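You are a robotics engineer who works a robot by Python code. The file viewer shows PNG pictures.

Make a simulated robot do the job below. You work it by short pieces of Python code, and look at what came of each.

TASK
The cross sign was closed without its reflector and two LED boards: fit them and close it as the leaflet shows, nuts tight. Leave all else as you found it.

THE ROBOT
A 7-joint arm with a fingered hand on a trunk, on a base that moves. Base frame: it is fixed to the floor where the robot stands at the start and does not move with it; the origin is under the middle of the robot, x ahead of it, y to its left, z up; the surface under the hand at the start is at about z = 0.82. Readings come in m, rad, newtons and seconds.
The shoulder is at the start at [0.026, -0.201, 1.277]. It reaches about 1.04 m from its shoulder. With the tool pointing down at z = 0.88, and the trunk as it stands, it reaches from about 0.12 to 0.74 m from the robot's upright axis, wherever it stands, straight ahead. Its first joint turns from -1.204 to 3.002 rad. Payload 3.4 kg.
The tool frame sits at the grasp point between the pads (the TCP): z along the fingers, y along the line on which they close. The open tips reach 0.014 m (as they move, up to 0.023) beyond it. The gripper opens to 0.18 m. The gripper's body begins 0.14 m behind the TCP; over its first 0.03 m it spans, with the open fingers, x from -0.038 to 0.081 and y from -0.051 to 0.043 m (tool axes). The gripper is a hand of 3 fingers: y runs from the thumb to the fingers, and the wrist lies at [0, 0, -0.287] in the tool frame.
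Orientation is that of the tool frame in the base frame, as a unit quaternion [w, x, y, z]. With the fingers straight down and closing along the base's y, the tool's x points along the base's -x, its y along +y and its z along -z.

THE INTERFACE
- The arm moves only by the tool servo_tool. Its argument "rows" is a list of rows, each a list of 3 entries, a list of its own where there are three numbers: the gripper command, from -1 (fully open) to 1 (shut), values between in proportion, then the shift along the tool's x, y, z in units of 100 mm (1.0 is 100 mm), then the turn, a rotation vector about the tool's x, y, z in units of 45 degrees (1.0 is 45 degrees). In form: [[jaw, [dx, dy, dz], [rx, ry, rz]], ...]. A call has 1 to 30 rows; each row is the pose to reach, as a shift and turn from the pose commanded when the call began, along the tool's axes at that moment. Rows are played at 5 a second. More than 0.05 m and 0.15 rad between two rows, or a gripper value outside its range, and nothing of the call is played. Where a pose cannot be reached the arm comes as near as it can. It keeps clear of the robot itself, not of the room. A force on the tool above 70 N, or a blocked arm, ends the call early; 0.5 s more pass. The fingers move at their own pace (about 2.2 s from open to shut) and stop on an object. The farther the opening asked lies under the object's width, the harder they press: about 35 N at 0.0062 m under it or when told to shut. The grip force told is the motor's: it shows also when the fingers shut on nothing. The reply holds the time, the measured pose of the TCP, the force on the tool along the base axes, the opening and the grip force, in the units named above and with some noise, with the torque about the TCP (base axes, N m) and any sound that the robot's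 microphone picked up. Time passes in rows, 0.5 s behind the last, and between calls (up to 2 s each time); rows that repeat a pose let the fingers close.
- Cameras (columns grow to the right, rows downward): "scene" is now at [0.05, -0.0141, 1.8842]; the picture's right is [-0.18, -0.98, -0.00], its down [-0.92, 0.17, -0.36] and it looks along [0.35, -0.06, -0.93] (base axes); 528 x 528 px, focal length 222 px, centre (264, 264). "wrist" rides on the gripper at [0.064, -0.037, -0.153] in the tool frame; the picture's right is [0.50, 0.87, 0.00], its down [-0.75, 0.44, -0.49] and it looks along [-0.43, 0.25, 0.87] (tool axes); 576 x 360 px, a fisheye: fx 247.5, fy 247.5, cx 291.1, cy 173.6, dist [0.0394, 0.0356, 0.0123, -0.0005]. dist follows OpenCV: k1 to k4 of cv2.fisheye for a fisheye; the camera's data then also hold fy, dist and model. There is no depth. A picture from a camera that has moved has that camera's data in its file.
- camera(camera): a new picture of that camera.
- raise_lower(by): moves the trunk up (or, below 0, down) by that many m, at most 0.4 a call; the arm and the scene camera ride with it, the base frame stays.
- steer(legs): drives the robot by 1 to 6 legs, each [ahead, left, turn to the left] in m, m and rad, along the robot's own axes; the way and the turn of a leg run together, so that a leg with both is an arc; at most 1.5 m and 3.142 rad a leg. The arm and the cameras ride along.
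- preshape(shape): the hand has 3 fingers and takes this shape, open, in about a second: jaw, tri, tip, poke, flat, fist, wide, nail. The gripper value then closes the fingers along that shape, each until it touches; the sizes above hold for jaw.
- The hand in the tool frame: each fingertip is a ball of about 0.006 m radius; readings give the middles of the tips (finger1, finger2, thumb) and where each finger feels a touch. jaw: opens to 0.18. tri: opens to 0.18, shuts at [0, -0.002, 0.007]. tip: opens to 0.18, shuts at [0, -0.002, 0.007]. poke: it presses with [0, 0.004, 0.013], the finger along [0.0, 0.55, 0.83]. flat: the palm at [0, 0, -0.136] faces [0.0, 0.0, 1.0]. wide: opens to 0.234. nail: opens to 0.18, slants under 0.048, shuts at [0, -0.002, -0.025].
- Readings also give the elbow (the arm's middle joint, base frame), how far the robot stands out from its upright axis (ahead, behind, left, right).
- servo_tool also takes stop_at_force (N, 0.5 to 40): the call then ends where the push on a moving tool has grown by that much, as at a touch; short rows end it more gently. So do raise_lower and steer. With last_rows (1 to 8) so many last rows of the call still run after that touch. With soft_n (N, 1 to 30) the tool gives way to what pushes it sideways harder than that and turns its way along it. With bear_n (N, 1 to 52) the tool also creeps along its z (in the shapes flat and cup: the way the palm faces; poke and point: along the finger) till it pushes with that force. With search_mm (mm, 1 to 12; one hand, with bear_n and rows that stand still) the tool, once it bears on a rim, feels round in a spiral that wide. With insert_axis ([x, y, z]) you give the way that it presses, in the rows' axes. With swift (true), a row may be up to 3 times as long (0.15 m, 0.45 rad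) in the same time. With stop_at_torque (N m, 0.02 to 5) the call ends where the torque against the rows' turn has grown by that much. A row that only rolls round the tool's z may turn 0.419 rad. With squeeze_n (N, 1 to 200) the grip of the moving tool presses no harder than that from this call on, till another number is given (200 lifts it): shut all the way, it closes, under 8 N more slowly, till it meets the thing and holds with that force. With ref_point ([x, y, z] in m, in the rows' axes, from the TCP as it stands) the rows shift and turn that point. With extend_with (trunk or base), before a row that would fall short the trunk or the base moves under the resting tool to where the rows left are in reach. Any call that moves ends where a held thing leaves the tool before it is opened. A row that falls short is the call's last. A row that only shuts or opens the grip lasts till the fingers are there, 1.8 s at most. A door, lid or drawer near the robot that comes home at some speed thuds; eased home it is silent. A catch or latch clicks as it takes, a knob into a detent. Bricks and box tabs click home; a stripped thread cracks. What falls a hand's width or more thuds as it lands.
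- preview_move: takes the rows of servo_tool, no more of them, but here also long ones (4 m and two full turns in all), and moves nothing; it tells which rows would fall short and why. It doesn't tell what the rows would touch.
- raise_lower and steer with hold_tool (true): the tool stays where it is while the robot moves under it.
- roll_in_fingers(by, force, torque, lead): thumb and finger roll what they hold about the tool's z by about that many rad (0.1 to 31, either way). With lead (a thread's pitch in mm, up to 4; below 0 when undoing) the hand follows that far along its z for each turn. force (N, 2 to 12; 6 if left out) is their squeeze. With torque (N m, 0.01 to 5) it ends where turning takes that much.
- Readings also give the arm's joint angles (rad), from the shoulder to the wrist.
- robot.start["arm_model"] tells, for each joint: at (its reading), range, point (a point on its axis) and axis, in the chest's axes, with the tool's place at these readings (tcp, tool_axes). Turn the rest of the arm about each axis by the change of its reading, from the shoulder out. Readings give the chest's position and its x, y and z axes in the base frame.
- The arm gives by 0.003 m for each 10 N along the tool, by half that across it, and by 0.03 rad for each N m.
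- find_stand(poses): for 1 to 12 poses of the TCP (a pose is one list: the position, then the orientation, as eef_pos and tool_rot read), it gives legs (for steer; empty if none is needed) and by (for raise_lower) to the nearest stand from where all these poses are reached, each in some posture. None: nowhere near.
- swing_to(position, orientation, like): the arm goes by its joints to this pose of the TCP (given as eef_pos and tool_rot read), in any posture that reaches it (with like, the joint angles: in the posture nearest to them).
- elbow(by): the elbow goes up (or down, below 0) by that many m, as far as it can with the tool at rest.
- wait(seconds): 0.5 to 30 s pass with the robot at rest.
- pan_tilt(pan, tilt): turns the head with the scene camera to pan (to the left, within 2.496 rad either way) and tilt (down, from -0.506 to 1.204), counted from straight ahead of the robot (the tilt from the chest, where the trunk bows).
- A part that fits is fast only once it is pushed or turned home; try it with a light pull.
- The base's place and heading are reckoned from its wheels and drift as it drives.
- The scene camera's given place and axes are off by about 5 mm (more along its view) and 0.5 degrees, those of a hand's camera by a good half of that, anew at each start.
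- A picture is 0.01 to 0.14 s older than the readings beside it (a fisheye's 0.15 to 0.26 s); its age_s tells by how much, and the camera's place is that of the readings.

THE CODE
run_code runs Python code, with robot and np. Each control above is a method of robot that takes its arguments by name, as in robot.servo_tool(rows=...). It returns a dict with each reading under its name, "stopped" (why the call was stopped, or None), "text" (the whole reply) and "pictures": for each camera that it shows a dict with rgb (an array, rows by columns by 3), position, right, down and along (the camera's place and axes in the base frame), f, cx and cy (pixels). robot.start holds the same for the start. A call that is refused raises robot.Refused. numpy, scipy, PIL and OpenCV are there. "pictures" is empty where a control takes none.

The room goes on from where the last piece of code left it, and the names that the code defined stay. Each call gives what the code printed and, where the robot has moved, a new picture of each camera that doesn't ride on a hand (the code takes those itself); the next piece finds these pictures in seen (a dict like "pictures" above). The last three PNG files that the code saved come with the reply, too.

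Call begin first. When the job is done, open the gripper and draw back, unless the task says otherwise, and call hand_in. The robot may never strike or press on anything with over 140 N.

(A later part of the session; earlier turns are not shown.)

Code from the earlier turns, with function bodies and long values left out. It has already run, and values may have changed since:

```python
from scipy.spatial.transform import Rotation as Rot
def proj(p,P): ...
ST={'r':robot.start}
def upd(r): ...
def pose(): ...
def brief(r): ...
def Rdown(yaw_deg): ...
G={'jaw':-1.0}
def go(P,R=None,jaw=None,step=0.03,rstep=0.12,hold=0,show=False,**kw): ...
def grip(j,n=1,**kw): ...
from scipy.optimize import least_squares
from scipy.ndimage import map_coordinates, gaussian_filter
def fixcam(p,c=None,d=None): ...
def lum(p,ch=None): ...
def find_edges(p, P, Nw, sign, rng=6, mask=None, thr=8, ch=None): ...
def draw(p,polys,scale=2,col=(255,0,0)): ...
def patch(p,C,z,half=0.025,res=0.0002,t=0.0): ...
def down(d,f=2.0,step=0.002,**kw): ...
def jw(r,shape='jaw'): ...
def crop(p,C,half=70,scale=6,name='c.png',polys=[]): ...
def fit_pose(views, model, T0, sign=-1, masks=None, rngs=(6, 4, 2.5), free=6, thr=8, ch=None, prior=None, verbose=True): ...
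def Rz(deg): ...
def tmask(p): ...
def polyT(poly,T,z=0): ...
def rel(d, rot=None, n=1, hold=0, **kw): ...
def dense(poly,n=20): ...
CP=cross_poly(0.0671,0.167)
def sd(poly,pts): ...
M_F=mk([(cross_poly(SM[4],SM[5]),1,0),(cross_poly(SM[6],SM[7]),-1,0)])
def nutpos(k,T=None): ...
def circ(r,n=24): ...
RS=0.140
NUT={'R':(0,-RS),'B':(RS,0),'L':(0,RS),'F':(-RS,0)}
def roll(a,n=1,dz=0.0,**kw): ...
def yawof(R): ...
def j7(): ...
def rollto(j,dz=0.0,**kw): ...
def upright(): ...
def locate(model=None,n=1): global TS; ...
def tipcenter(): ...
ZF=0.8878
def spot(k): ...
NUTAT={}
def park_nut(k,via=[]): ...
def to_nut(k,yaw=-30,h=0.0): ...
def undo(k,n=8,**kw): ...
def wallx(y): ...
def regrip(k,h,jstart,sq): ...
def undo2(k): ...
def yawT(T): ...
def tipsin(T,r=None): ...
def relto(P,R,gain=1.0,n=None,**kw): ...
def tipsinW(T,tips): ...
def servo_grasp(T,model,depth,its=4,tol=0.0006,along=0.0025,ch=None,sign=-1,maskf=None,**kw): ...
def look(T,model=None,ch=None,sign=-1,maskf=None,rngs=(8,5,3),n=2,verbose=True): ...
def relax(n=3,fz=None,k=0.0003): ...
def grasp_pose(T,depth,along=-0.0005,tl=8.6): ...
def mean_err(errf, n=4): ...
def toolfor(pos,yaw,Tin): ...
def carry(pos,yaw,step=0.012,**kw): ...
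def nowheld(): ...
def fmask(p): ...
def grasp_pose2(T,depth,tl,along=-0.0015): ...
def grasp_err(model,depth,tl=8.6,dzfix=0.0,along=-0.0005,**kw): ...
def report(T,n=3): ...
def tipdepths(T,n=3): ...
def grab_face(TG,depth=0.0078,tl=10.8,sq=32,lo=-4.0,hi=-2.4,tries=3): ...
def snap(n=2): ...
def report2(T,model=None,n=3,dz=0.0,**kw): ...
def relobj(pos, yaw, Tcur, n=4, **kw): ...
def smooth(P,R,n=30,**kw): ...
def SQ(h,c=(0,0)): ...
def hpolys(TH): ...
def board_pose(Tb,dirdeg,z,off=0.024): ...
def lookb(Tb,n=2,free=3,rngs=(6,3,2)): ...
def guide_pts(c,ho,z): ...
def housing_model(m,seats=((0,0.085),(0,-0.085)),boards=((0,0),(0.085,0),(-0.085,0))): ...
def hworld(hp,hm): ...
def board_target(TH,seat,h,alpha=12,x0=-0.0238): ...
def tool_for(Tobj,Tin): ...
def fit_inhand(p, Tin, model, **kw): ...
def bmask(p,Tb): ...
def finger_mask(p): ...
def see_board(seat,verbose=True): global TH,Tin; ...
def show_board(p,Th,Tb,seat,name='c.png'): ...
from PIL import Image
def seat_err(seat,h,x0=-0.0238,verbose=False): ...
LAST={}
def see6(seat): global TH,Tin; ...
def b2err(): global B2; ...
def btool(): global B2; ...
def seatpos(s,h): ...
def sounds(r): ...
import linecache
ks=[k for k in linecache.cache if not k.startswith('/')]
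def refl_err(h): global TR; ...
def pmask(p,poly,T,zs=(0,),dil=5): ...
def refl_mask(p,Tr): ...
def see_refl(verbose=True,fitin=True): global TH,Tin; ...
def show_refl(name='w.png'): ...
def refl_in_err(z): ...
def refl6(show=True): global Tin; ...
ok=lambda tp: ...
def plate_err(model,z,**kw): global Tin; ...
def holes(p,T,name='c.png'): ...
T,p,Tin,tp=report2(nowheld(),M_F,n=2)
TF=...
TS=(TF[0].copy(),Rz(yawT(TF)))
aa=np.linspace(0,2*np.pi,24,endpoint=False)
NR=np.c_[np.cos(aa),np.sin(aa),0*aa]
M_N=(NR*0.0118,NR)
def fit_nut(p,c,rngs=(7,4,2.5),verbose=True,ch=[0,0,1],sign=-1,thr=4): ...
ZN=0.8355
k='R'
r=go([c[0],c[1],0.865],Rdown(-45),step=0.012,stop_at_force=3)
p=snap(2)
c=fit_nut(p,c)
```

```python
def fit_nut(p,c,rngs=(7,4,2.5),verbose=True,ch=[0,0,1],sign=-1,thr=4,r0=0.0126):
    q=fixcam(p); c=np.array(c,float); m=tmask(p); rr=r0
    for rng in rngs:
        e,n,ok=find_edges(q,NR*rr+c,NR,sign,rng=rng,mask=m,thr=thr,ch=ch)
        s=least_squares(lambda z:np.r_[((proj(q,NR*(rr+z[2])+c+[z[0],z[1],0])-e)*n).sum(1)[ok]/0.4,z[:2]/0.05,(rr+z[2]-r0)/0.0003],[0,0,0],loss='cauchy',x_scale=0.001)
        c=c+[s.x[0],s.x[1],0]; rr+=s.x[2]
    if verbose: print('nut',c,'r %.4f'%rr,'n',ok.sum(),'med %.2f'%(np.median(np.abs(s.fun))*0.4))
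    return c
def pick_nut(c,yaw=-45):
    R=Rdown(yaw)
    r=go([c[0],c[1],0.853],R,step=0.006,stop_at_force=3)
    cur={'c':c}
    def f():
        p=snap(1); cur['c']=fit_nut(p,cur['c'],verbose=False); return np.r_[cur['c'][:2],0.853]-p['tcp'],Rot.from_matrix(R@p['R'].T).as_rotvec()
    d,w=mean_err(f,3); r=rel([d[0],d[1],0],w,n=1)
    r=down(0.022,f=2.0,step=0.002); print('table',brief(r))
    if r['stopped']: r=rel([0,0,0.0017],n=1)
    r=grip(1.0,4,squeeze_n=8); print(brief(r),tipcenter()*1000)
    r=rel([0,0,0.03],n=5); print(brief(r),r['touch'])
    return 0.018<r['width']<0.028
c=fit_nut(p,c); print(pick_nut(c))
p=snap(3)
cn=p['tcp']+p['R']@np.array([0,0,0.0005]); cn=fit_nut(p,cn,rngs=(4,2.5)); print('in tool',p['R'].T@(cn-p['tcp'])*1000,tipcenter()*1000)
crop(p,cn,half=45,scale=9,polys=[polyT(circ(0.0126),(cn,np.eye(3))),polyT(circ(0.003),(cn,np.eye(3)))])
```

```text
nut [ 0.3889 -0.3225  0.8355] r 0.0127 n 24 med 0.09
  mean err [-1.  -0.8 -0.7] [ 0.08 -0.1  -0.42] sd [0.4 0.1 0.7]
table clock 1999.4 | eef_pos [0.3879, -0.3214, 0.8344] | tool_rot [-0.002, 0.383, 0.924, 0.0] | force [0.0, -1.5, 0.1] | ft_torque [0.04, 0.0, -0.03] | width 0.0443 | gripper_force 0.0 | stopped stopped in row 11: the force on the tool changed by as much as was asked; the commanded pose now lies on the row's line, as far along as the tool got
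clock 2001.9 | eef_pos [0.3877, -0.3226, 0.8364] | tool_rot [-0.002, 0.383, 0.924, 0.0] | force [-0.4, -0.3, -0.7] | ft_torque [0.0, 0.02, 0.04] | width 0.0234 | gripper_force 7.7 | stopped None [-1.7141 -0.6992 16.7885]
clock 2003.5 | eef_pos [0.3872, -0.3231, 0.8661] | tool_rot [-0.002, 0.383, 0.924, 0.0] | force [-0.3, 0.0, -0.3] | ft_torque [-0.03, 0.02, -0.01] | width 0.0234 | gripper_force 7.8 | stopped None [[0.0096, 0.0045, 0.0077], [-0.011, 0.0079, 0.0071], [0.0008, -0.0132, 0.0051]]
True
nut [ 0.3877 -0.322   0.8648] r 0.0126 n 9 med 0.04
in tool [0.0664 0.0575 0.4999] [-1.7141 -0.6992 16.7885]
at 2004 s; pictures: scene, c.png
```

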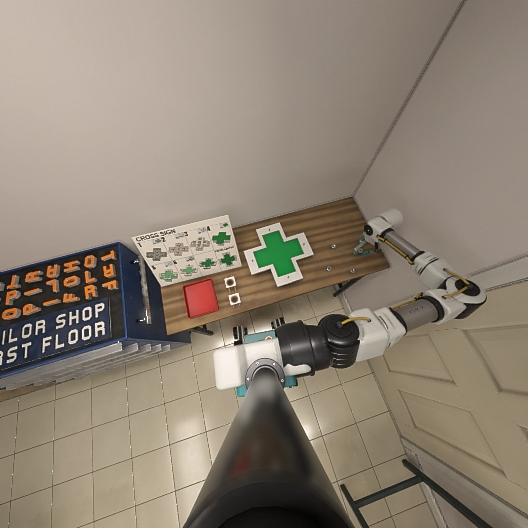

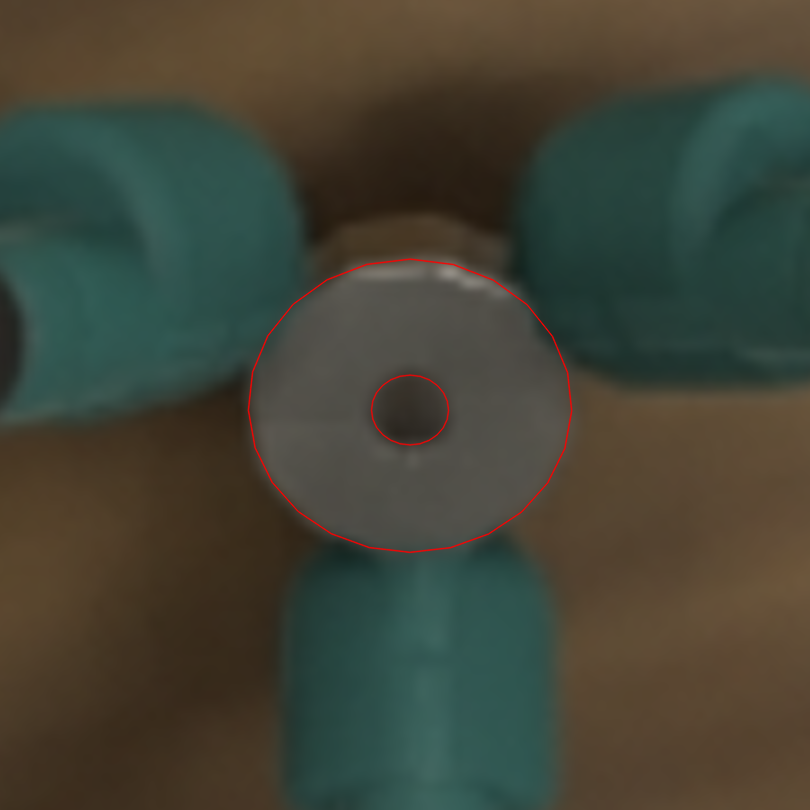

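```python
r=rel([0,0,0.075],n=6)
c=nutpos('R'); r=go([c[0],c[1],0.945],Rdown(-45),step=0.025); print(brief(r),j7())
VS=[]
for j in (-1.9,0,1.9):
    rollto(j); go([c[0],c[1],0.945],upright()); p=snap(3); T=fit_pose([p],M_F,TS,masks=tmask(p),free=4,rngs=(6,3,2)); VS.append((p,T))
ims=[]
for p,T in VS:
    s=nutpos('R',T)
    ims.append(crop(p,s+[0,0,0.012],half=30,scale=9,name=None,polys=[polyT(circ(0.003),(s,np.eye(3)),0.0165),polyT(circ(0.004),(s,np.eye(3)),0.0)]))
Image.fromarray(np.hstack(ims)).save('c.png')
Image.fromarray(p['rgb']).resize((1152,720)).save('w.png')
```

```text
clock 2008.9 | eef_pos [0.4734, -0.0414, 0.946] | tool_rot [0.001, 0.383, 0.924, 0.002] | force [0.2, 0.1, -0.7] | ft_torque [-0.04, 0.0, 0.01] | width 0.0223 | gripper_force 7.9 | stopped None 0.141
fit [0.4513 0.0971 0.8733] [0.   0.   8.05] n 100 med px 0.11 inl 99
fit [0.4515 0.0981 0.8737] [0.  0.  8.1] n 95 med px 0.07 inl 95
fit [0.4522 0.0962 0.8744] [0.   0.   8.15] n 62 med px 0.05 inl 62
at 2018 s; pictures: scene, c.png, w.png
```

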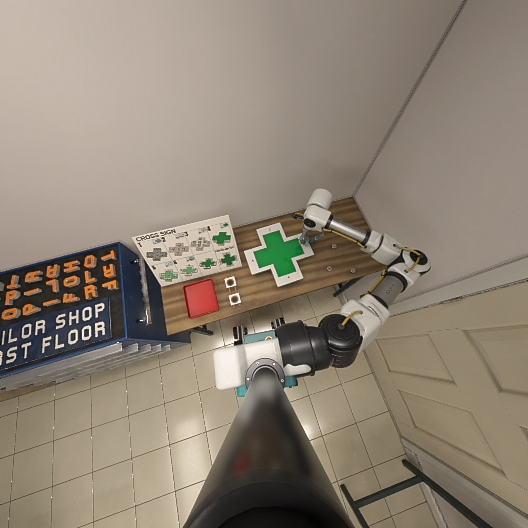

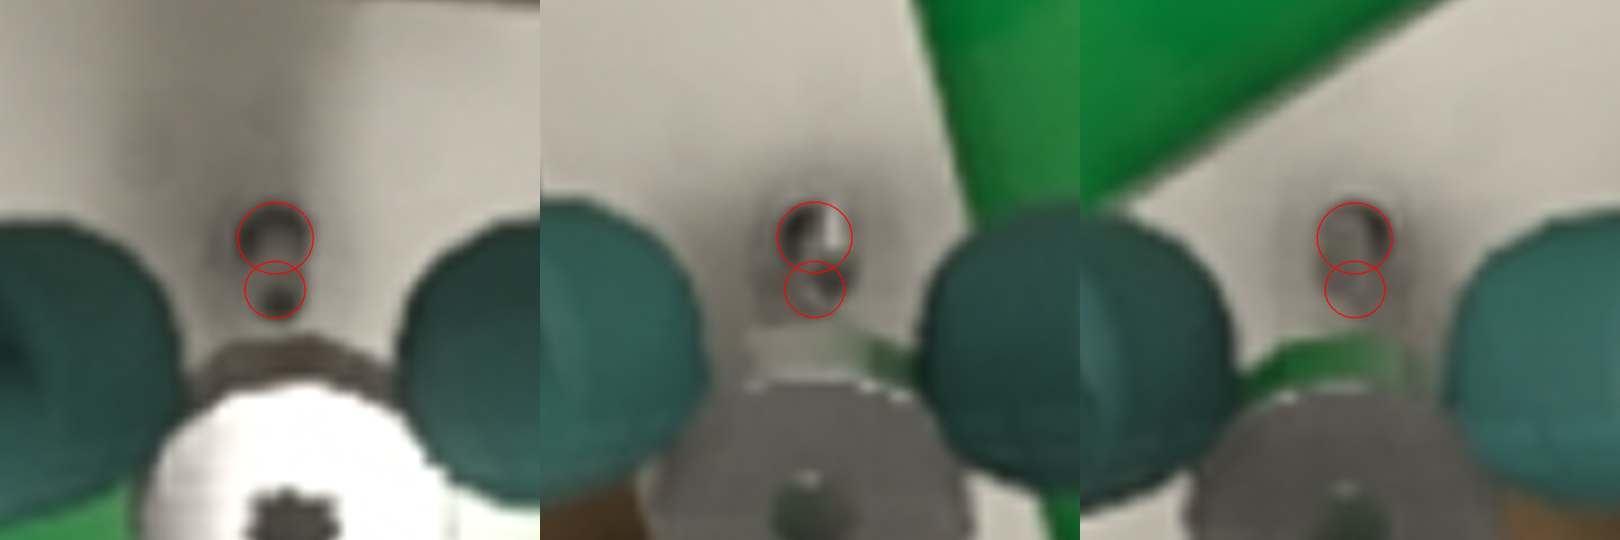

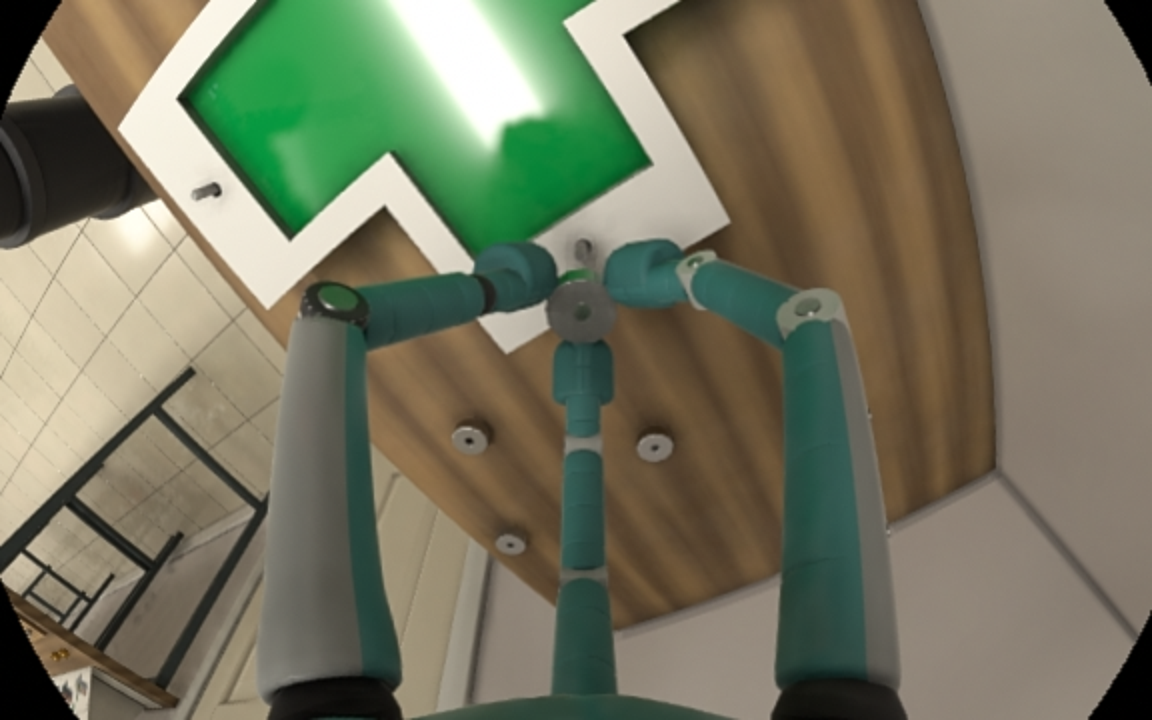

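```python
SOFF={k:np.array([-0.0001,0.0007,0]) for k in 'RBLF'}
def studpos(k,T=None):
    T=TS if T is None else T
    return nutpos(k,T)+T[1]@SOFF[k]
NIN={'v':np.array([0,0,0.0013])}
def nut_inhand(p,verbose=True):
    # the nut's top in the tool frame, from its outline against the dark gaps and the fingers
    q=fixcam(p); v=NIN['v'].copy(); g=p['rgb'].astype(float)
    teal=(g[...,1]-g[...,0])
    c=p['tcp']+p['R']@v
    im=crop(p,c,half=40,scale=8,name=None,polys=[polyT(circ(0.0127),(c,np.eye(3))),polyT(circ(0.003),(c,np.eye(3)))])
    return im
def stud_err(k,z):
    def f():
        p=locate(); LAST['p']=p; s=studpos(k); R=Rdown(yawof(p['R']))
        P=np.array([s[0],s[1],TS[0][2]+z])-R@np.r_[NIN['v'][:2],0]
        return P-p['tcp'],Rot.from_matrix(R@p['R'].T).as_rotvec()
    return f
rollto(-1.9); s=studpos('R'); r=go([s[0],s[1],0.912],upright(),step=0.01,stop_at_force=2.5); print(brief(r))
d,w=mean_err(stud_err('R',0.036),4)
Image.fromarray(nut_inhand(snap(3))).save('c.png')
```

```text
clock 2022.4 | eef_pos [0.471, -0.0407, 0.9124] | tool_rot [-0.001, -0.583, 0.812, 0.0] | force [-0.6, 0.0, -0.2] | ft_torque [0.0, 0.02, -0.04] | width 0.023 | gripper_force 8.2 | stopped None
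  mean err [-0.5 -0.7 -3.1] [ 0.06 -0.08 -0.  ] sd [0.3 0.2 0.5]
at 2026 s; pictures: scene, c.png
```

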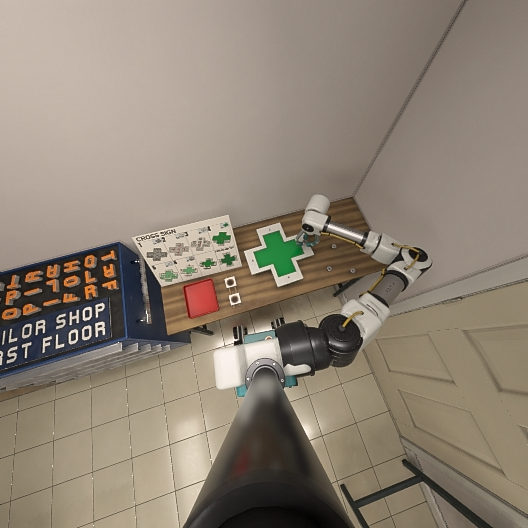

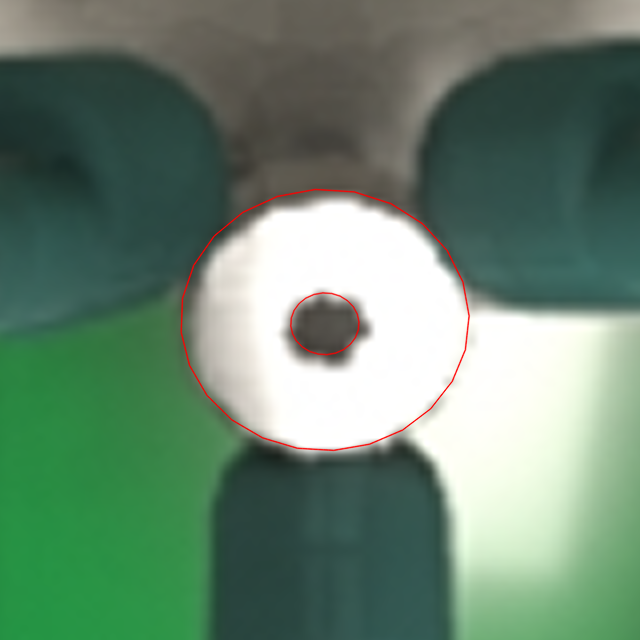

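```python
NIN['v']=np.array([-0.00035,0.00038,0.0013])
d=d-pose()[1]@np.r_[NIN['v'][:2],0]
r=rel([d[0],d[1],-0.002],w,n=2,stop_at_force=2)
r=down(0.022,f=2.0,step=0.001); print(brief(r),sounds(r),r['touch'])
p=locate(); print(studpos('R')-p['tcp'])
Image.fromarray(nut_inhand(snap(3))).save('c.png')
```

```text
clock 2031.4 | eef_pos [0.4713, -0.0412, 0.8929] | tool_rot [0.002, -0.583, 0.813, -0.002] | force [-1.4, -0.6, 1.0] | ft_torque [-0.01, 0.05, 0.02] | width 0.023 | gripper_force 8.0 | stopped stopped in row 20: the force on the tool changed by as much as was asked; the commanded pose now lies on the row's line, as far along as the tool got [] [[0.0096, 0.0061, 0.0068], [-0.011, 0.0075, 0.0074], [0.0005, -0.0124, 0.0057]]
[ 0.0003  0.0002 -0.0197]
at 2032 s; pictures: scene, c.png
```

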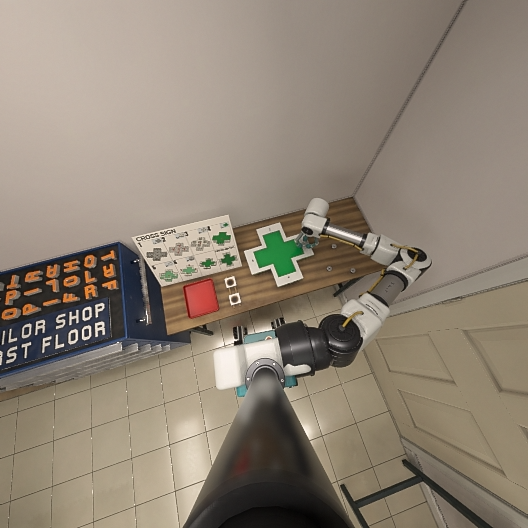

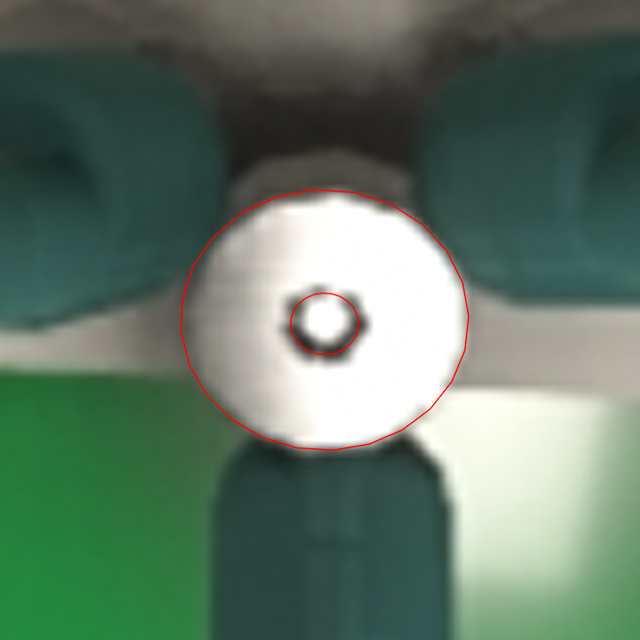

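```python
TURN={k:0.0 for k in 'RBLF'}
def fmean(t=0.6):
    r=upd(robot.wait(seconds=t)); return np.array(r['force']),np.array(r['ft_torque'])
for q in range(3):
    y0=j7(); r=roll(1.3,5,bear_n=2.5,stop_at_torque=0.15); TURN['R']+=(j7()-y0)/(2*np.pi); print('%.2f'%TURN['R'],brief(r),sounds(r))
    if r['stopped']: break
print(fmean())
z0=pose()[0][2]; r=rel([0,0,0.004],n=6,stop_at_force=4.5); print('pull',(r['eef_pos'][2]-z0)*1000,brief(r))
Image.fromarray(nut_inhand(snap(3))).save('c.png')
```

```text
0.20 clock 2034.1 | eef_pos [0.4708, -0.0408, 0.8924] | tool_rot [0.001, 0.026, 1.0, -0.002] | force [-5.7, 1.6, 2.2] | ft_torque [0.03, 0.05, 0.05] | width 0.0225 | gripper_force 7.8 | stopped None []
0.41 clock 2035.7 | eef_pos [0.471, -0.0381, 0.8927] | tool_rot [0.001, 0.623, 0.782, 0.003] | force [-3.2, 6.6, 0.4] | ft_torque [0.01, 0.02, 0.04] | width 0.0237 | gripper_force 7.8 | stopped None []
0.61 clock 2037.4 | eef_pos [0.4734, -0.0393, 0.8923] | tool_rot [0.002, 0.97, 0.243, 0.005] | force [3.1, 4.4, 2.1] | ft_torque [0.05, 0.0, 0.04] | width 0.0224 | gripper_force 7.9 | stopped None []
(array([3.7, 5.3, 1.5]), array([0.02, 0.  , 0.  ]))
pull 0.6000000000000449 clock 2039.7 | eef_pos [0.473, -0.0389, 0.8928] | tool_rot [0.002, 0.97, 0.242, 0.004] | force [3.0, 3.5, -1.2] | ft_torque [0.01, 0.02, -0.01] | width 0.0227 | gripper_force 7.8 | stopped stopped in row 6: the force on the tool changed by as much as was asked; the commanded pose now lies on the row's line, as far along as the tool got
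at 2040 s; pictures: scene, c.png
```

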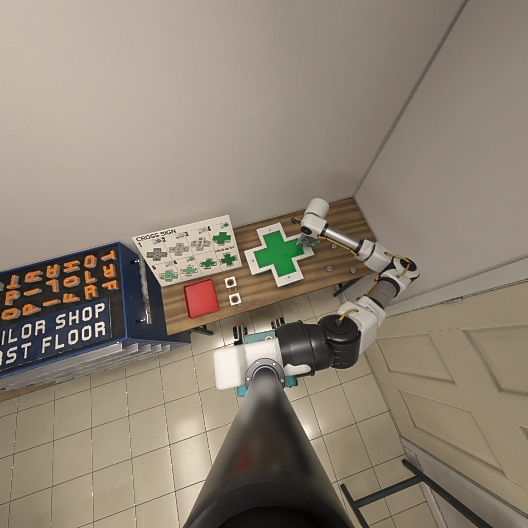

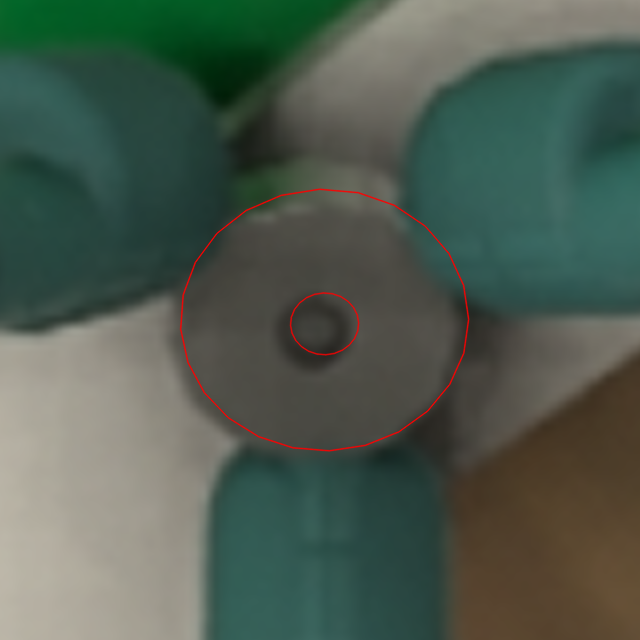

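```python
def regrip2(k,h,jstart,sq,n=2):
    grip(jw(0.0235),2); rollto(jstart)
    def f():
        p=locate(); s=studpos(k); R=Rdown(yawof(p['R']))
        return np.array([s[0],s[1],TS[0][2]+0.0153+h])-p['tcp'],Rot.from_matrix(R@p['R'].T).as_rotvec()
    for i in range(3):
        d,w=f()
        if np.linalg.norm(d[:2])<0.0007 and abs(d[2])<0.001: break
        rel(d*(1 if i==0 else 0.7),w,n=1)
    r=grip(1.0,3,squeeze_n=sq); tc=tipcenter()
    print(k,'err',(d*1000).round(1),'w',r['width'],'f',r['force'],'z',r['eef_pos'][2],'sign',TS[0].round(4),round(yawT(TS),1))
    return 0.018<r['width']<0.028
def hgt(k): return max(0.004-TURN[k]*0.001,0)
k='R'
if regrip2(k,hgt(k),-1.9,8):
    for q in range(3):
        y0=j7()
        try: r=roll(1.3,4,dz=0.0002,soft_n=1.5,stop_at_torque=0.15)
        except robot.Refused as e: print(e); break
        TURN[k]+=(j7()-y0)/(2*np.pi); print('%.2f'%TURN[k],brief(r),sounds(r))
        if r['stopped']: break
Image.fromarray(nut_inhand(snap(3))).save('c.png')
```

```text
R err [-0.7  0.2 -0.6] w 0.0209 f [0.4, -0.4, 0.2] z 0.8927 sign [0.4516 0.0979 0.8743] 8.1
0.82 clock 2049.1 | eef_pos [0.4711, -0.0418, 0.8924] | tool_rot [-0.001, 0.043, 0.999, -0.001] | force [-3.3, 0.0, -0.4] | ft_torque [0.0, 0.05, 0.06] | width 0.0213 | gripper_force 8.0 | stopped None []
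1.02 clock 2050.5 | eef_pos [0.4698, -0.0394, 0.8926] | tool_rot [0.001, 0.638, 0.77, -0.001] | force [-2.3, 3.3, 0.1] | ft_torque [0.01, 0.0, 0.05] | width 0.0222 | gripper_force 8.0 | stopped None []
1.22 clock 2052.0 | eef_pos [0.4699, -0.0405, 0.8924] | tool_rot [0.001, 0.974, 0.227, 0.0] | force [3.0, 2.9, 0.3] | ft_torque [0.01, 0.0, 0.04] | width 0.0221 | gripper_force 7.9 | stopped None []
at 2052 s; pictures: scene, c.png
```

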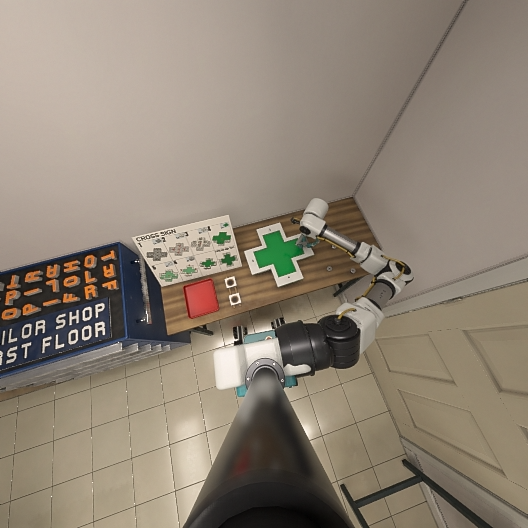

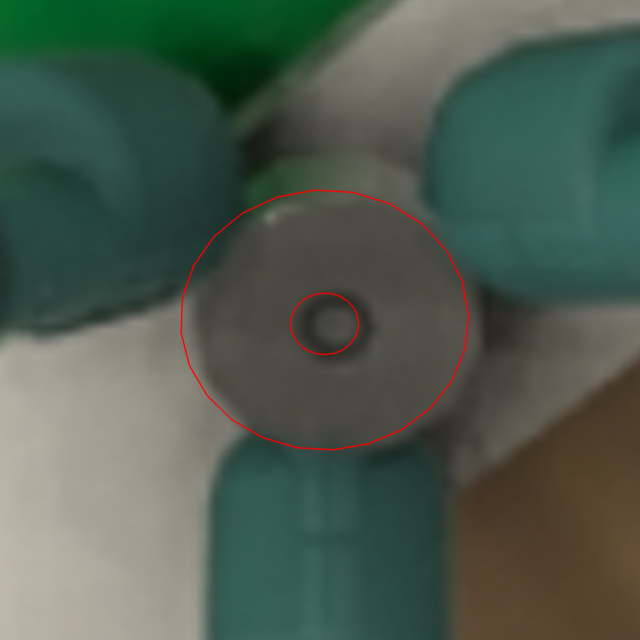

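```python
def stroke(k,a=3.9,parts=3,sq=8,jstart=-1.9,tq=0.15):
    if not regrip2(k,hgt(k),jstart,sq): return False
    for q in range(parts):
        y0=j7(); r=roll(a/parts,int(np.ceil(a/parts/0.33)),dz=a/parts/(2*np.pi)*0.001,soft_n=1.5,stop_at_torque=tq)
        TURN[k]+=(j7()-y0)/(2*np.pi); print('   %.2f f %s tz %.2f w %.4f z %.4f %s %s'%(TURN[k],r['force'],r['ft_torque'][2],r['width'],r['eef_pos'][2],r['stopped'] or '',sounds(r) or ''))
        if r['stopped'] or r['width']<0.017: return False
    return True
while TURN[k]<3.3:
    if not stroke(k): break
Image.fromarray(nut_inhand(snap(3))).save('c.png')
```

```text
R err [-0.2  0.4  0.3] w 0.0212 f [-1.1, -1.0, -0.3] z 0.8922 sign [0.4514 0.0978 0.8745] 8.1
   1.43 f [-4.0, -0.3, -0.1] tz 0.09 w 0.0218 z 0.8917  
   1.63 f [-1.0, 2.3, -0.7] tz 0.04 w 0.0217 z 0.8914  
   1.84 f [2.5, 2.1, -0.8] tz 0.04 w 0.0218 z 0.8920  
R err [ 0.  -0.   0.1] w 0.02 f [-0.8, -0.7, 0.1] z 0.8918 sign [0.452  0.0972 0.8744] 8.1
   2.04 f [-3.3, 0.6, 0.0] tz 0.04 w 0.0203 z 0.8912  
   2.24 f [-0.9, 2.9, -0.2] tz 0.01 w 0.0200 z 0.8903  
   2.44 f [2.3, 3.0, 0.2] tz 0.02 w 0.0202 z 0.8904  
R err [-0.1  0.3 -0.2] w 0.0206 f [-1.0, 1.0, -0.4] z 0.8907 sign [0.4519 0.0982 0.8745] 8.0
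   2.65 f [-3.3, 0.1, -1.2] tz 0.06 w 0.0213 z 0.8901  
   2.85 f [-0.6, 2.4, 0.7] tz 0.04 w 0.0215 z 0.8904  
   3.05 f [2.6, 1.6, -0.5] tz 0.00 w 0.0216 z 0.8900  
R err [0.2 0.2 0.3] w 0.0205 f [1.1, -1.5, -0.5] z 0.89 sign [0.4515 0.0968 0.8741] 8.2
   3.25 f [-2.8, 0.0, -0.5] tz 0.01 w 0.0198 z 0.8891  
   3.45 f [-0.4, 2.0, -0.1] tz 0.04 w 0.0197 z 0.8913  
   3.65 f [2.6, 2.1, 0.3] tz 0.04 w 0.0198 z 0.8894
at 2104 s; pictures: scene, c.png
```

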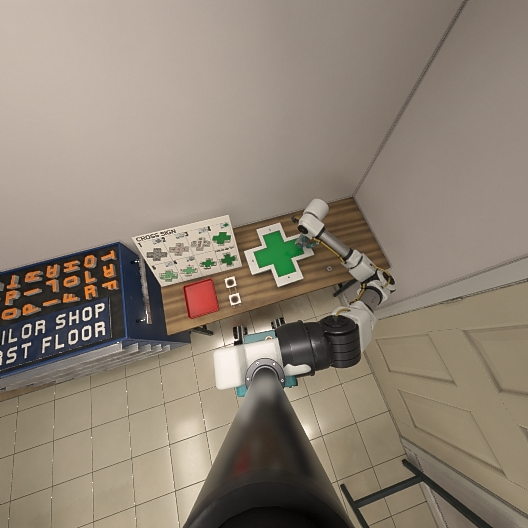

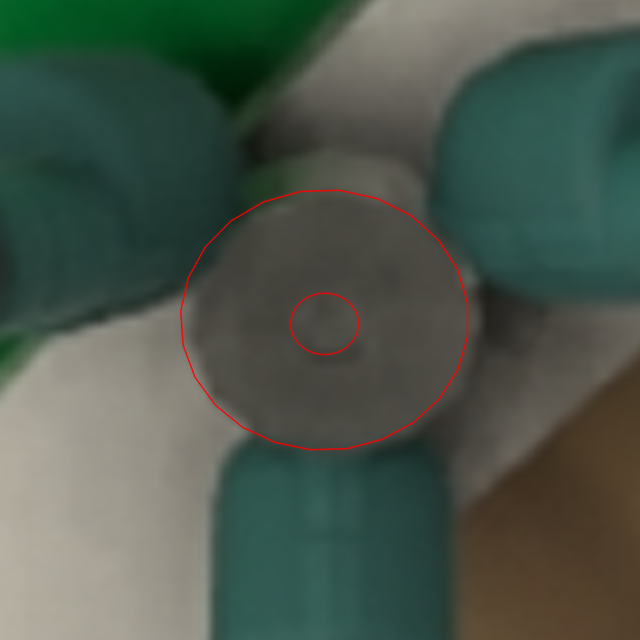

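```python
r=ST['r']; print(r['elbow'],r['joint angles'],r['chest position'],r['chest axes'])
def nutangle(p):
    # angle of the 12-gon in the base frame, modulo 30 degrees
    return None
def finish(k,sq=14,step=0.2,tmax=0.16,jstart=-1.9,nmax=19):
    if not regrip2(k,hgt(k),jstart,sq): return None
    t0=fmean(0.8)[1][2]; out=[]
    for q in range(nmax):
        y0=j7(); r=roll(step,2,dz=step/(2*np.pi)*0.001,soft_n=1.5,stop_at_torque=tmax); s=r['stopped']; snd=sounds(r); t1=r['ft_torque'][2]
        f,t=fmean(0.6); TURN[k]+=(j7()-y0)/(2*np.pi)
        print('   %.3f f %s tz %.2f %.3f w %.4f %s %s'%(TURN[k],f,t1,t[2],ST['r']['width'],(s or '')[:60],snd or '')); out.append(t[2])
        if t[2]>tmax or s or ST['r']['width']<0.017 or np.hypot(f[0],f[1])>6.5: break
    return out
out=finish('R')
```

```text
[0.1514, -0.2081, 1.0967] [0.565, 0.855, -0.639, 2.014, 1.031, -1.85, 1.984] [-0.0226, 0.2654, 1.3109] [[0.9999, -0.0042, -0.0136], [0.0042, 1.0, 0.0047], [0.0136, -0.0047, 0.9999]]
R err [-0.1  0.3  0.1] w 0.0218 f [0.4, 0.1, 0.8] z 0.8894 sign [0.4527 0.0981 0.8728] 8.1
   3.683 f [-1.4  0.7  0.5] tz 0.07 0.030 w 0.0218  
   3.714 f [-1.8  1.6  0.2] tz 0.05 0.050 w 0.0217  
   3.746 f [-3.   0.8  0.8] tz 0.04 0.040 w 0.0222  
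   3.777 f [-1.7  2.5 -0.3] tz 0.06 0.050 w 0.0218  
   3.809 f [-1.6  1.6 -0.8] tz 0.06 0.060 w 0.0214  
   3.840 f [0.8 1.4 0.5] tz 0.02 0.050 w 0.0209  
   3.871 f [0.5 0.5 0.5] tz 0.03 -0.010 w 0.0219  
   3.902 f [1.7 1.5 0.8] tz 0.03 0.040 w 0.0219  
   3.933 f [ 2.2  1.3 -0.1] tz 0.02 0.030 w 0.0217  
   3.964 f [ 1.7 -0.6  0.4] tz 0.02 0.050 w 0.0218  
   3.994 f [ 0.7 -1.  -0.2] tz 0.04 0.000 w 0.0223  
   4.026 f [ 2.3 -2.2  0.4] tz 0.07 0.050 w 0.0225  
   4.057 f [1.  0.4 0.8] tz 0.01 0.050 w 0.0226  
   4.088 f [ 2.1 -1.9 -0.4] tz 0.06 0.060 w 0.0224  
   4.117 f [ 1.7 -1.8 -0.4] tz 0.05 0.080 w 0.0224  
   4.148 f [ 1.9 -2.8 -0.2] tz 0.12 0.130 w 0.0225  
   4.179 f [-0.3 -3.1  0.3] tz 0.13 0.090 w 0.0225  
   4.209 f [-1.8 -3.5  0.9] tz 0.12 0.130 w 0.0225  
   4.239 f [-5.   1.2  0. ] tz 0.11 0.040 w 0.0213
at 2142 s; pictures: scene
```

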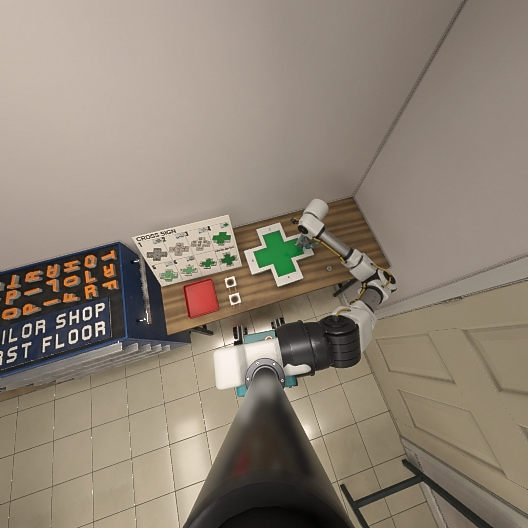

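```python
grip(jw(0.0245),2); rollto(0.0)
r=upd(robot.elbow(by=0.08)); print(r['elbow'],r['joint angles'])
a72=np.linspace(0,2*np.pi,96,endpoint=False); N72=np.c_[np.cos(a72),np.sin(a72),0*a72]
def nut_angle(k,n=6,name='c.png',verbose=True):
    p=snap(n); T=fit_pose([p],M_F,TS,masks=tmask(p),free=4,rngs=(6,3,2),verbose=False)
    c=studpos(k,T)+[0,0,0.014+hgt(k)]; q=fixcam(p); g=lum(p,None); m=tmask(p)
    rs=np.arange(0.0100,0.0156,0.0001)
    P=c+N72[:,None,:]*rs[None,:,None]; uv=proj(q,P.reshape(-1,3)).reshape(len(a72),len(rs),2)
    I=map_coordinates(g,[uv[...,1],uv[...,0]],order=3); gr=np.abs(np.gradient(gaussian_filter(I,(0,2)),axis=1))
    kk=gr.argmax(1); rad=rs[kk]; ok=(kk>2)&(kk<len(rs)-3)&(gr.max(1)>0.4)&~m[uv[np.arange(96),kk,1].round().astype(int),uv[np.arange(96),kk,0].round().astype(int)]
    A=np.c_[np.ones(96),np.cos(a72),np.sin(a72),np.cos(2*a72),np.sin(2*a72),np.cos(12*a72),np.sin(12*a72)]
    s=least_squares(lambda z:(A@z-rad*1000)[ok]/0.1,np.r_[12.7,np.zeros(6)],loss='cauchy'); z=s.x
    ang=(np.degrees(np.arctan2(z[6],z[5]))/12-yawT(T))%30
    if verbose: print('nut angle %.1f amp %.2f r %.2f off %s n %d'%(ang,np.hypot(z[5],z[6]),z[0],z[1:3].round(2),ok.sum()))
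    if name: Image.fromarray(patch(q,c,c[2],half=0.02,res=0.00006,t=0.0)).save(name)
    return ang
s=studpos('R'); go([s[0],s[1],0.905],upright(),jaw=jw(0.03),step=0.005)
for i in range(3): nut_angle('R')
```

```text
[0.1789, -0.2595, 1.2336] [1.18, 1.098, -1.447, 2.028, 1.297, -1.445, 0.15]
nut angle 22.7 amp 0.14 r 13.26 off [ 0.62 -0.81] n 96
nut angle 16.3 amp 0.10 r 13.72 off [ 0.45 -0.59] n 96
nut angle 22.7 amp 0.03 r 13.49 off [ 0.13 -0.49] n 96
at 2150 s; pictures: scene, c.png
```

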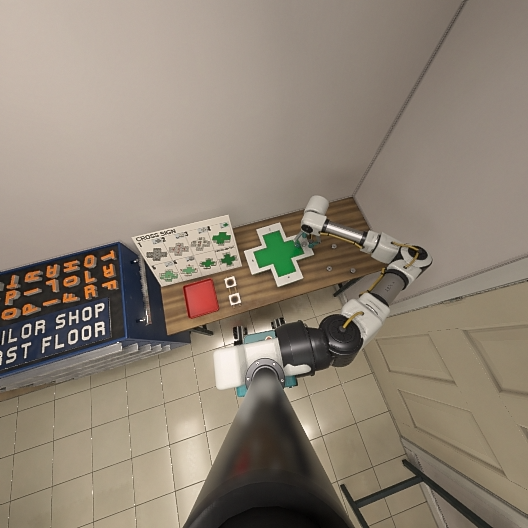

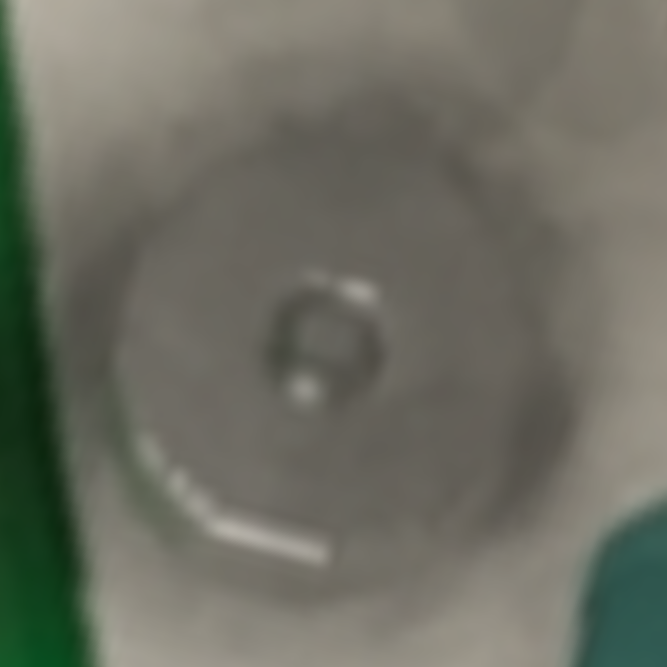

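```python
im0=np.array(Image.open('c.png'))
go([s[0],s[1],0.892],upright(),jaw=jw(0.0245),step=0.004,stop_at_force=3)
out=finish('R',sq=26,step=0.08,tmax=0.20,jstart=-0.6,nmax=10)
grip(jw(0.0245),2); rollto(0.15); s=studpos('R'); go([s[0],s[1],0.905],upright(),jaw=jw(0.03),step=0.005); nut_angle('R')
Image.fromarray(np.hstack([im0,np.array(Image.open('c.png'))])).save('c.png')
```

```text
R err [ 0.8 -0.3  0.2] w 0.0187 f [-0.4, 0.3, -0.9] z 0.8888 sign [0.4517 0.0979 0.8743] 8.2
   4.252 f [ 0.1  1.  -0.2] tz 0.03 0.030 w 0.0190  
   4.264 f [ 3.   1.9 -0.6] tz 0.13 0.150 w 0.0190  
   4.277 f [2.8 1.6 0.8] tz 0.17 0.180 w 0.0191  
   4.288 f [0.4 0.6 0.8] tz 0.20 0.210 w 0.0191  
nut angle 3.4 amp 0.25 r 13.32 off [ 0.13 -0.48] n 96
at 2169 s; pictures: scene, c.png
```

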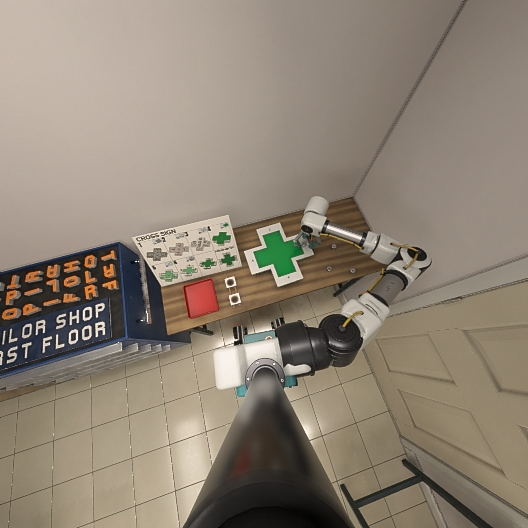

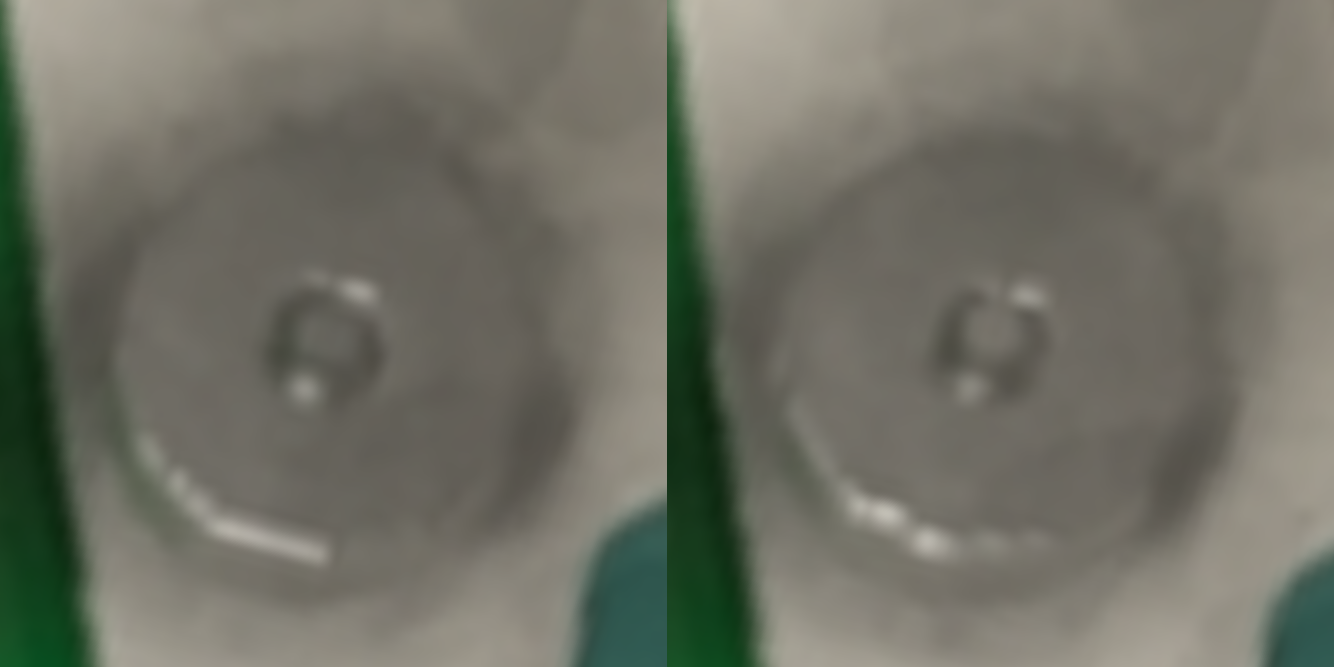

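```python
go([s[0],s[1],0.892],upright(),jaw=jw(0.0245),step=0.004,stop_at_force=3)
regrip2('R',0,0.5,26)
def tqm(n=3):
    F=[fmean(0.6) for i in range(n)]; return np.mean([f[0] for f in F],0),np.mean([f[1][2] for f in F])
y00=j7(); print(tqm()); C=[]
for q in range(10):
    r=roll(-0.08,2,soft_n=1.5); f,t=tqm(); C.append((j7()-y00,t)); print('%.3f tz %.3f f %s w %.4f'%(j7()-y00,t,f.round(1),ST['r']['width']),sounds(r))
for q in range(16):
    r=roll(0.08,2,soft_n=1.5); f,t=tqm(); C.append((j7()-y00,t)); print('%.3f tz %.3f f %s w %.4f'%(j7()-y00,t,f.round(1),ST['r']['width']),sounds(r))
    if t>0.2: break
grip(jw(0.0245),2)
```

```text
clock 2170.1 | eef_pos [0.4703, -0.04, 0.896] | tool_rot [0.001, 0.385, 0.923, -0.002] | force [-0.2, 0.5, 0.4] | ft_torque [-0.02, -0.02, 0.02] | width 0.0375 | gripper_force 0.0 | stopped stopped in row 3: the force on the tool changed by as much as was asked; the commanded pose now lies on the row's line, as far along as the tool got
R err [ 0.   0.4 -0.6] w 0.0211 f [-0.6, 0.5, -1.0] z 0.8904 sign [0.4512 0.097  0.8751] 8.1
(array([ 0.0667, -0.0667,  0.1333]), np.float64(-0.02))
-0.077 tz -0.100 f [ 2.6  1.9 -0.1] w 0.0210 []
-0.155 tz -0.133 f [0.9 2.6 0.2] w 0.0213 []
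-0.236 tz -0.127 f [2.1 0.  0.1] w 0.0214 []
-0.318 tz -0.110 f [ 0.6  2.9 -0.3] w 0.0215 []
-0.394 tz -0.107 f [ 1.7  2.7 -0.2] w 0.0216 []
-0.471 tz -0.090 f [0.4 2.4 0. ] w 0.0219 []
-0.552 tz -0.100 f [ 0.3  2.  -0.2] w 0.0224 []
-0.630 tz -0.073 f [0.9 3.1 0.3] w 0.0221 []
-0.709 tz -0.093 f [-0.5  2.4 -0.3] w 0.0221 []
-0.784 tz -0.083 f [-0.9  0.9 -0.3] w 0.0222 []
-0.705 tz 0.030 f [ 2.1  0.  -0.2] w 0.0223 []
-0.634 tz 0.110 f [2.8 0.2 0.2] w 0.0224 []
-0.557 tz 0.113 f [ 2.2 -0.8  0.1] w 0.0222 []
-0.477 tz 0.113 f [ 0.7 -0.6  0.3] w 0.0223 []
-0.393 tz 0.113 f [ 1.8 -0.6 -0.3] w 0.0223 []
-0.318 tz 0.140 f [ 2.2 -1.9  0.2] w 0.0223 []
-0.244 tz 0.143 f [ 0.1 -1.6  0.4] w 0.0222 []
-0.164 tz 0.170 f [ 0.6 -1.7 -0. ] w 0.0223 []
-0.075 tz 0.113 f [-1.5 -0.6  0.1] w 0.0194 []
0.002 tz -0.040 f [-9.5  1.1  1.3] w 0.0052 []
0.052 tz 0.020 f [-9.1  2.2  1.3] w 0.0000 []
0.143 tz 0.050 f [-7.1  5.8 -0.1] w 0.0000 []
0.229 tz 0.030 f [-3.   3.1 -0.9] w 0.0000 []
0.305 tz 0.007 f [-2.8  2.2 -0.6] w 0.0000 []
0.394 tz 0.000 f [-2.4  2.4  0.7] w 0.0000 []
0.478 tz 0.007 f [-0.2 -0.2  0.3] w 0.0000 []
at 2251 s; pictures: scene
```

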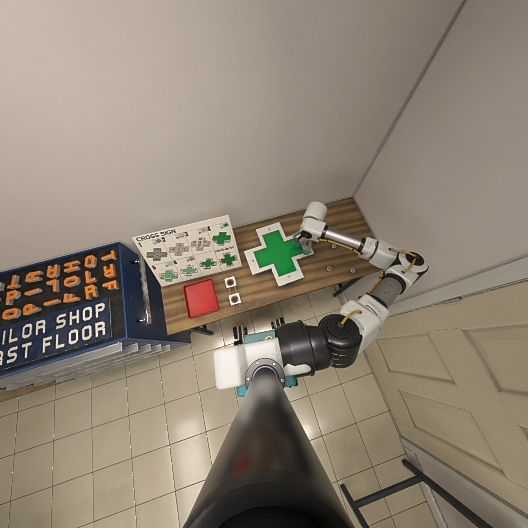

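```python
r=ST['r']; print(brief(r),r['fingertips'])
r=rel([0,0,0.025],n=5,stop_at_force=4); print(brief(r))
r=grip(jw(0.03),4); rollto(0.0)
p=snap(3); T=fit_pose([p],M_F,TS,masks=tmask(p),free=4,rngs=(14,9,5,3,2)); T6=fit_pose([p],M_F,T,masks=tmask(p),free=6,rngs=(3,2))
Image.fromarray(draw(fixcam(p),[polyT(CP,T),polyT(circ(0.0127),(studpos('R',T),np.eye(3)),0.014)],3)).save('w.png')
```

```text
clock 2250.7 | eef_pos [0.4549, -0.0313, 0.8927] | tool_rot [-0.001, 0.712, 0.702, -0.003] | force [-1.8, -0.8, -0.1] | ft_torque [-0.03, 0.03, -0.08] | width 0.0356 | gripper_force 0.1 | stopped None [[0.0214, 0.0121, 0.0077], [-0.023, 0.011, 0.008], [-0.0001, -0.0259, 0.0073]]
clock 2252.9 | eef_pos [0.4547, -0.0338, 0.9163] | tool_rot [-0.001, 0.71, 0.704, -0.003] | force [0.0, -0.3, 0.0] | ft_torque [-0.03, 0.02, 0.01] | width 0.0354 | gripper_force 0.0 | stopped None
fit [0.4524 0.0959 0.8745] [0.   0.   9.18] n 108 med px 0.10 inl 108
fit [0.4525 0.0958 0.8744] [0.14 0.13 9.24] n 108 med px 0.06 inl 108
at 2256 s; pictures: scene, w.png
```

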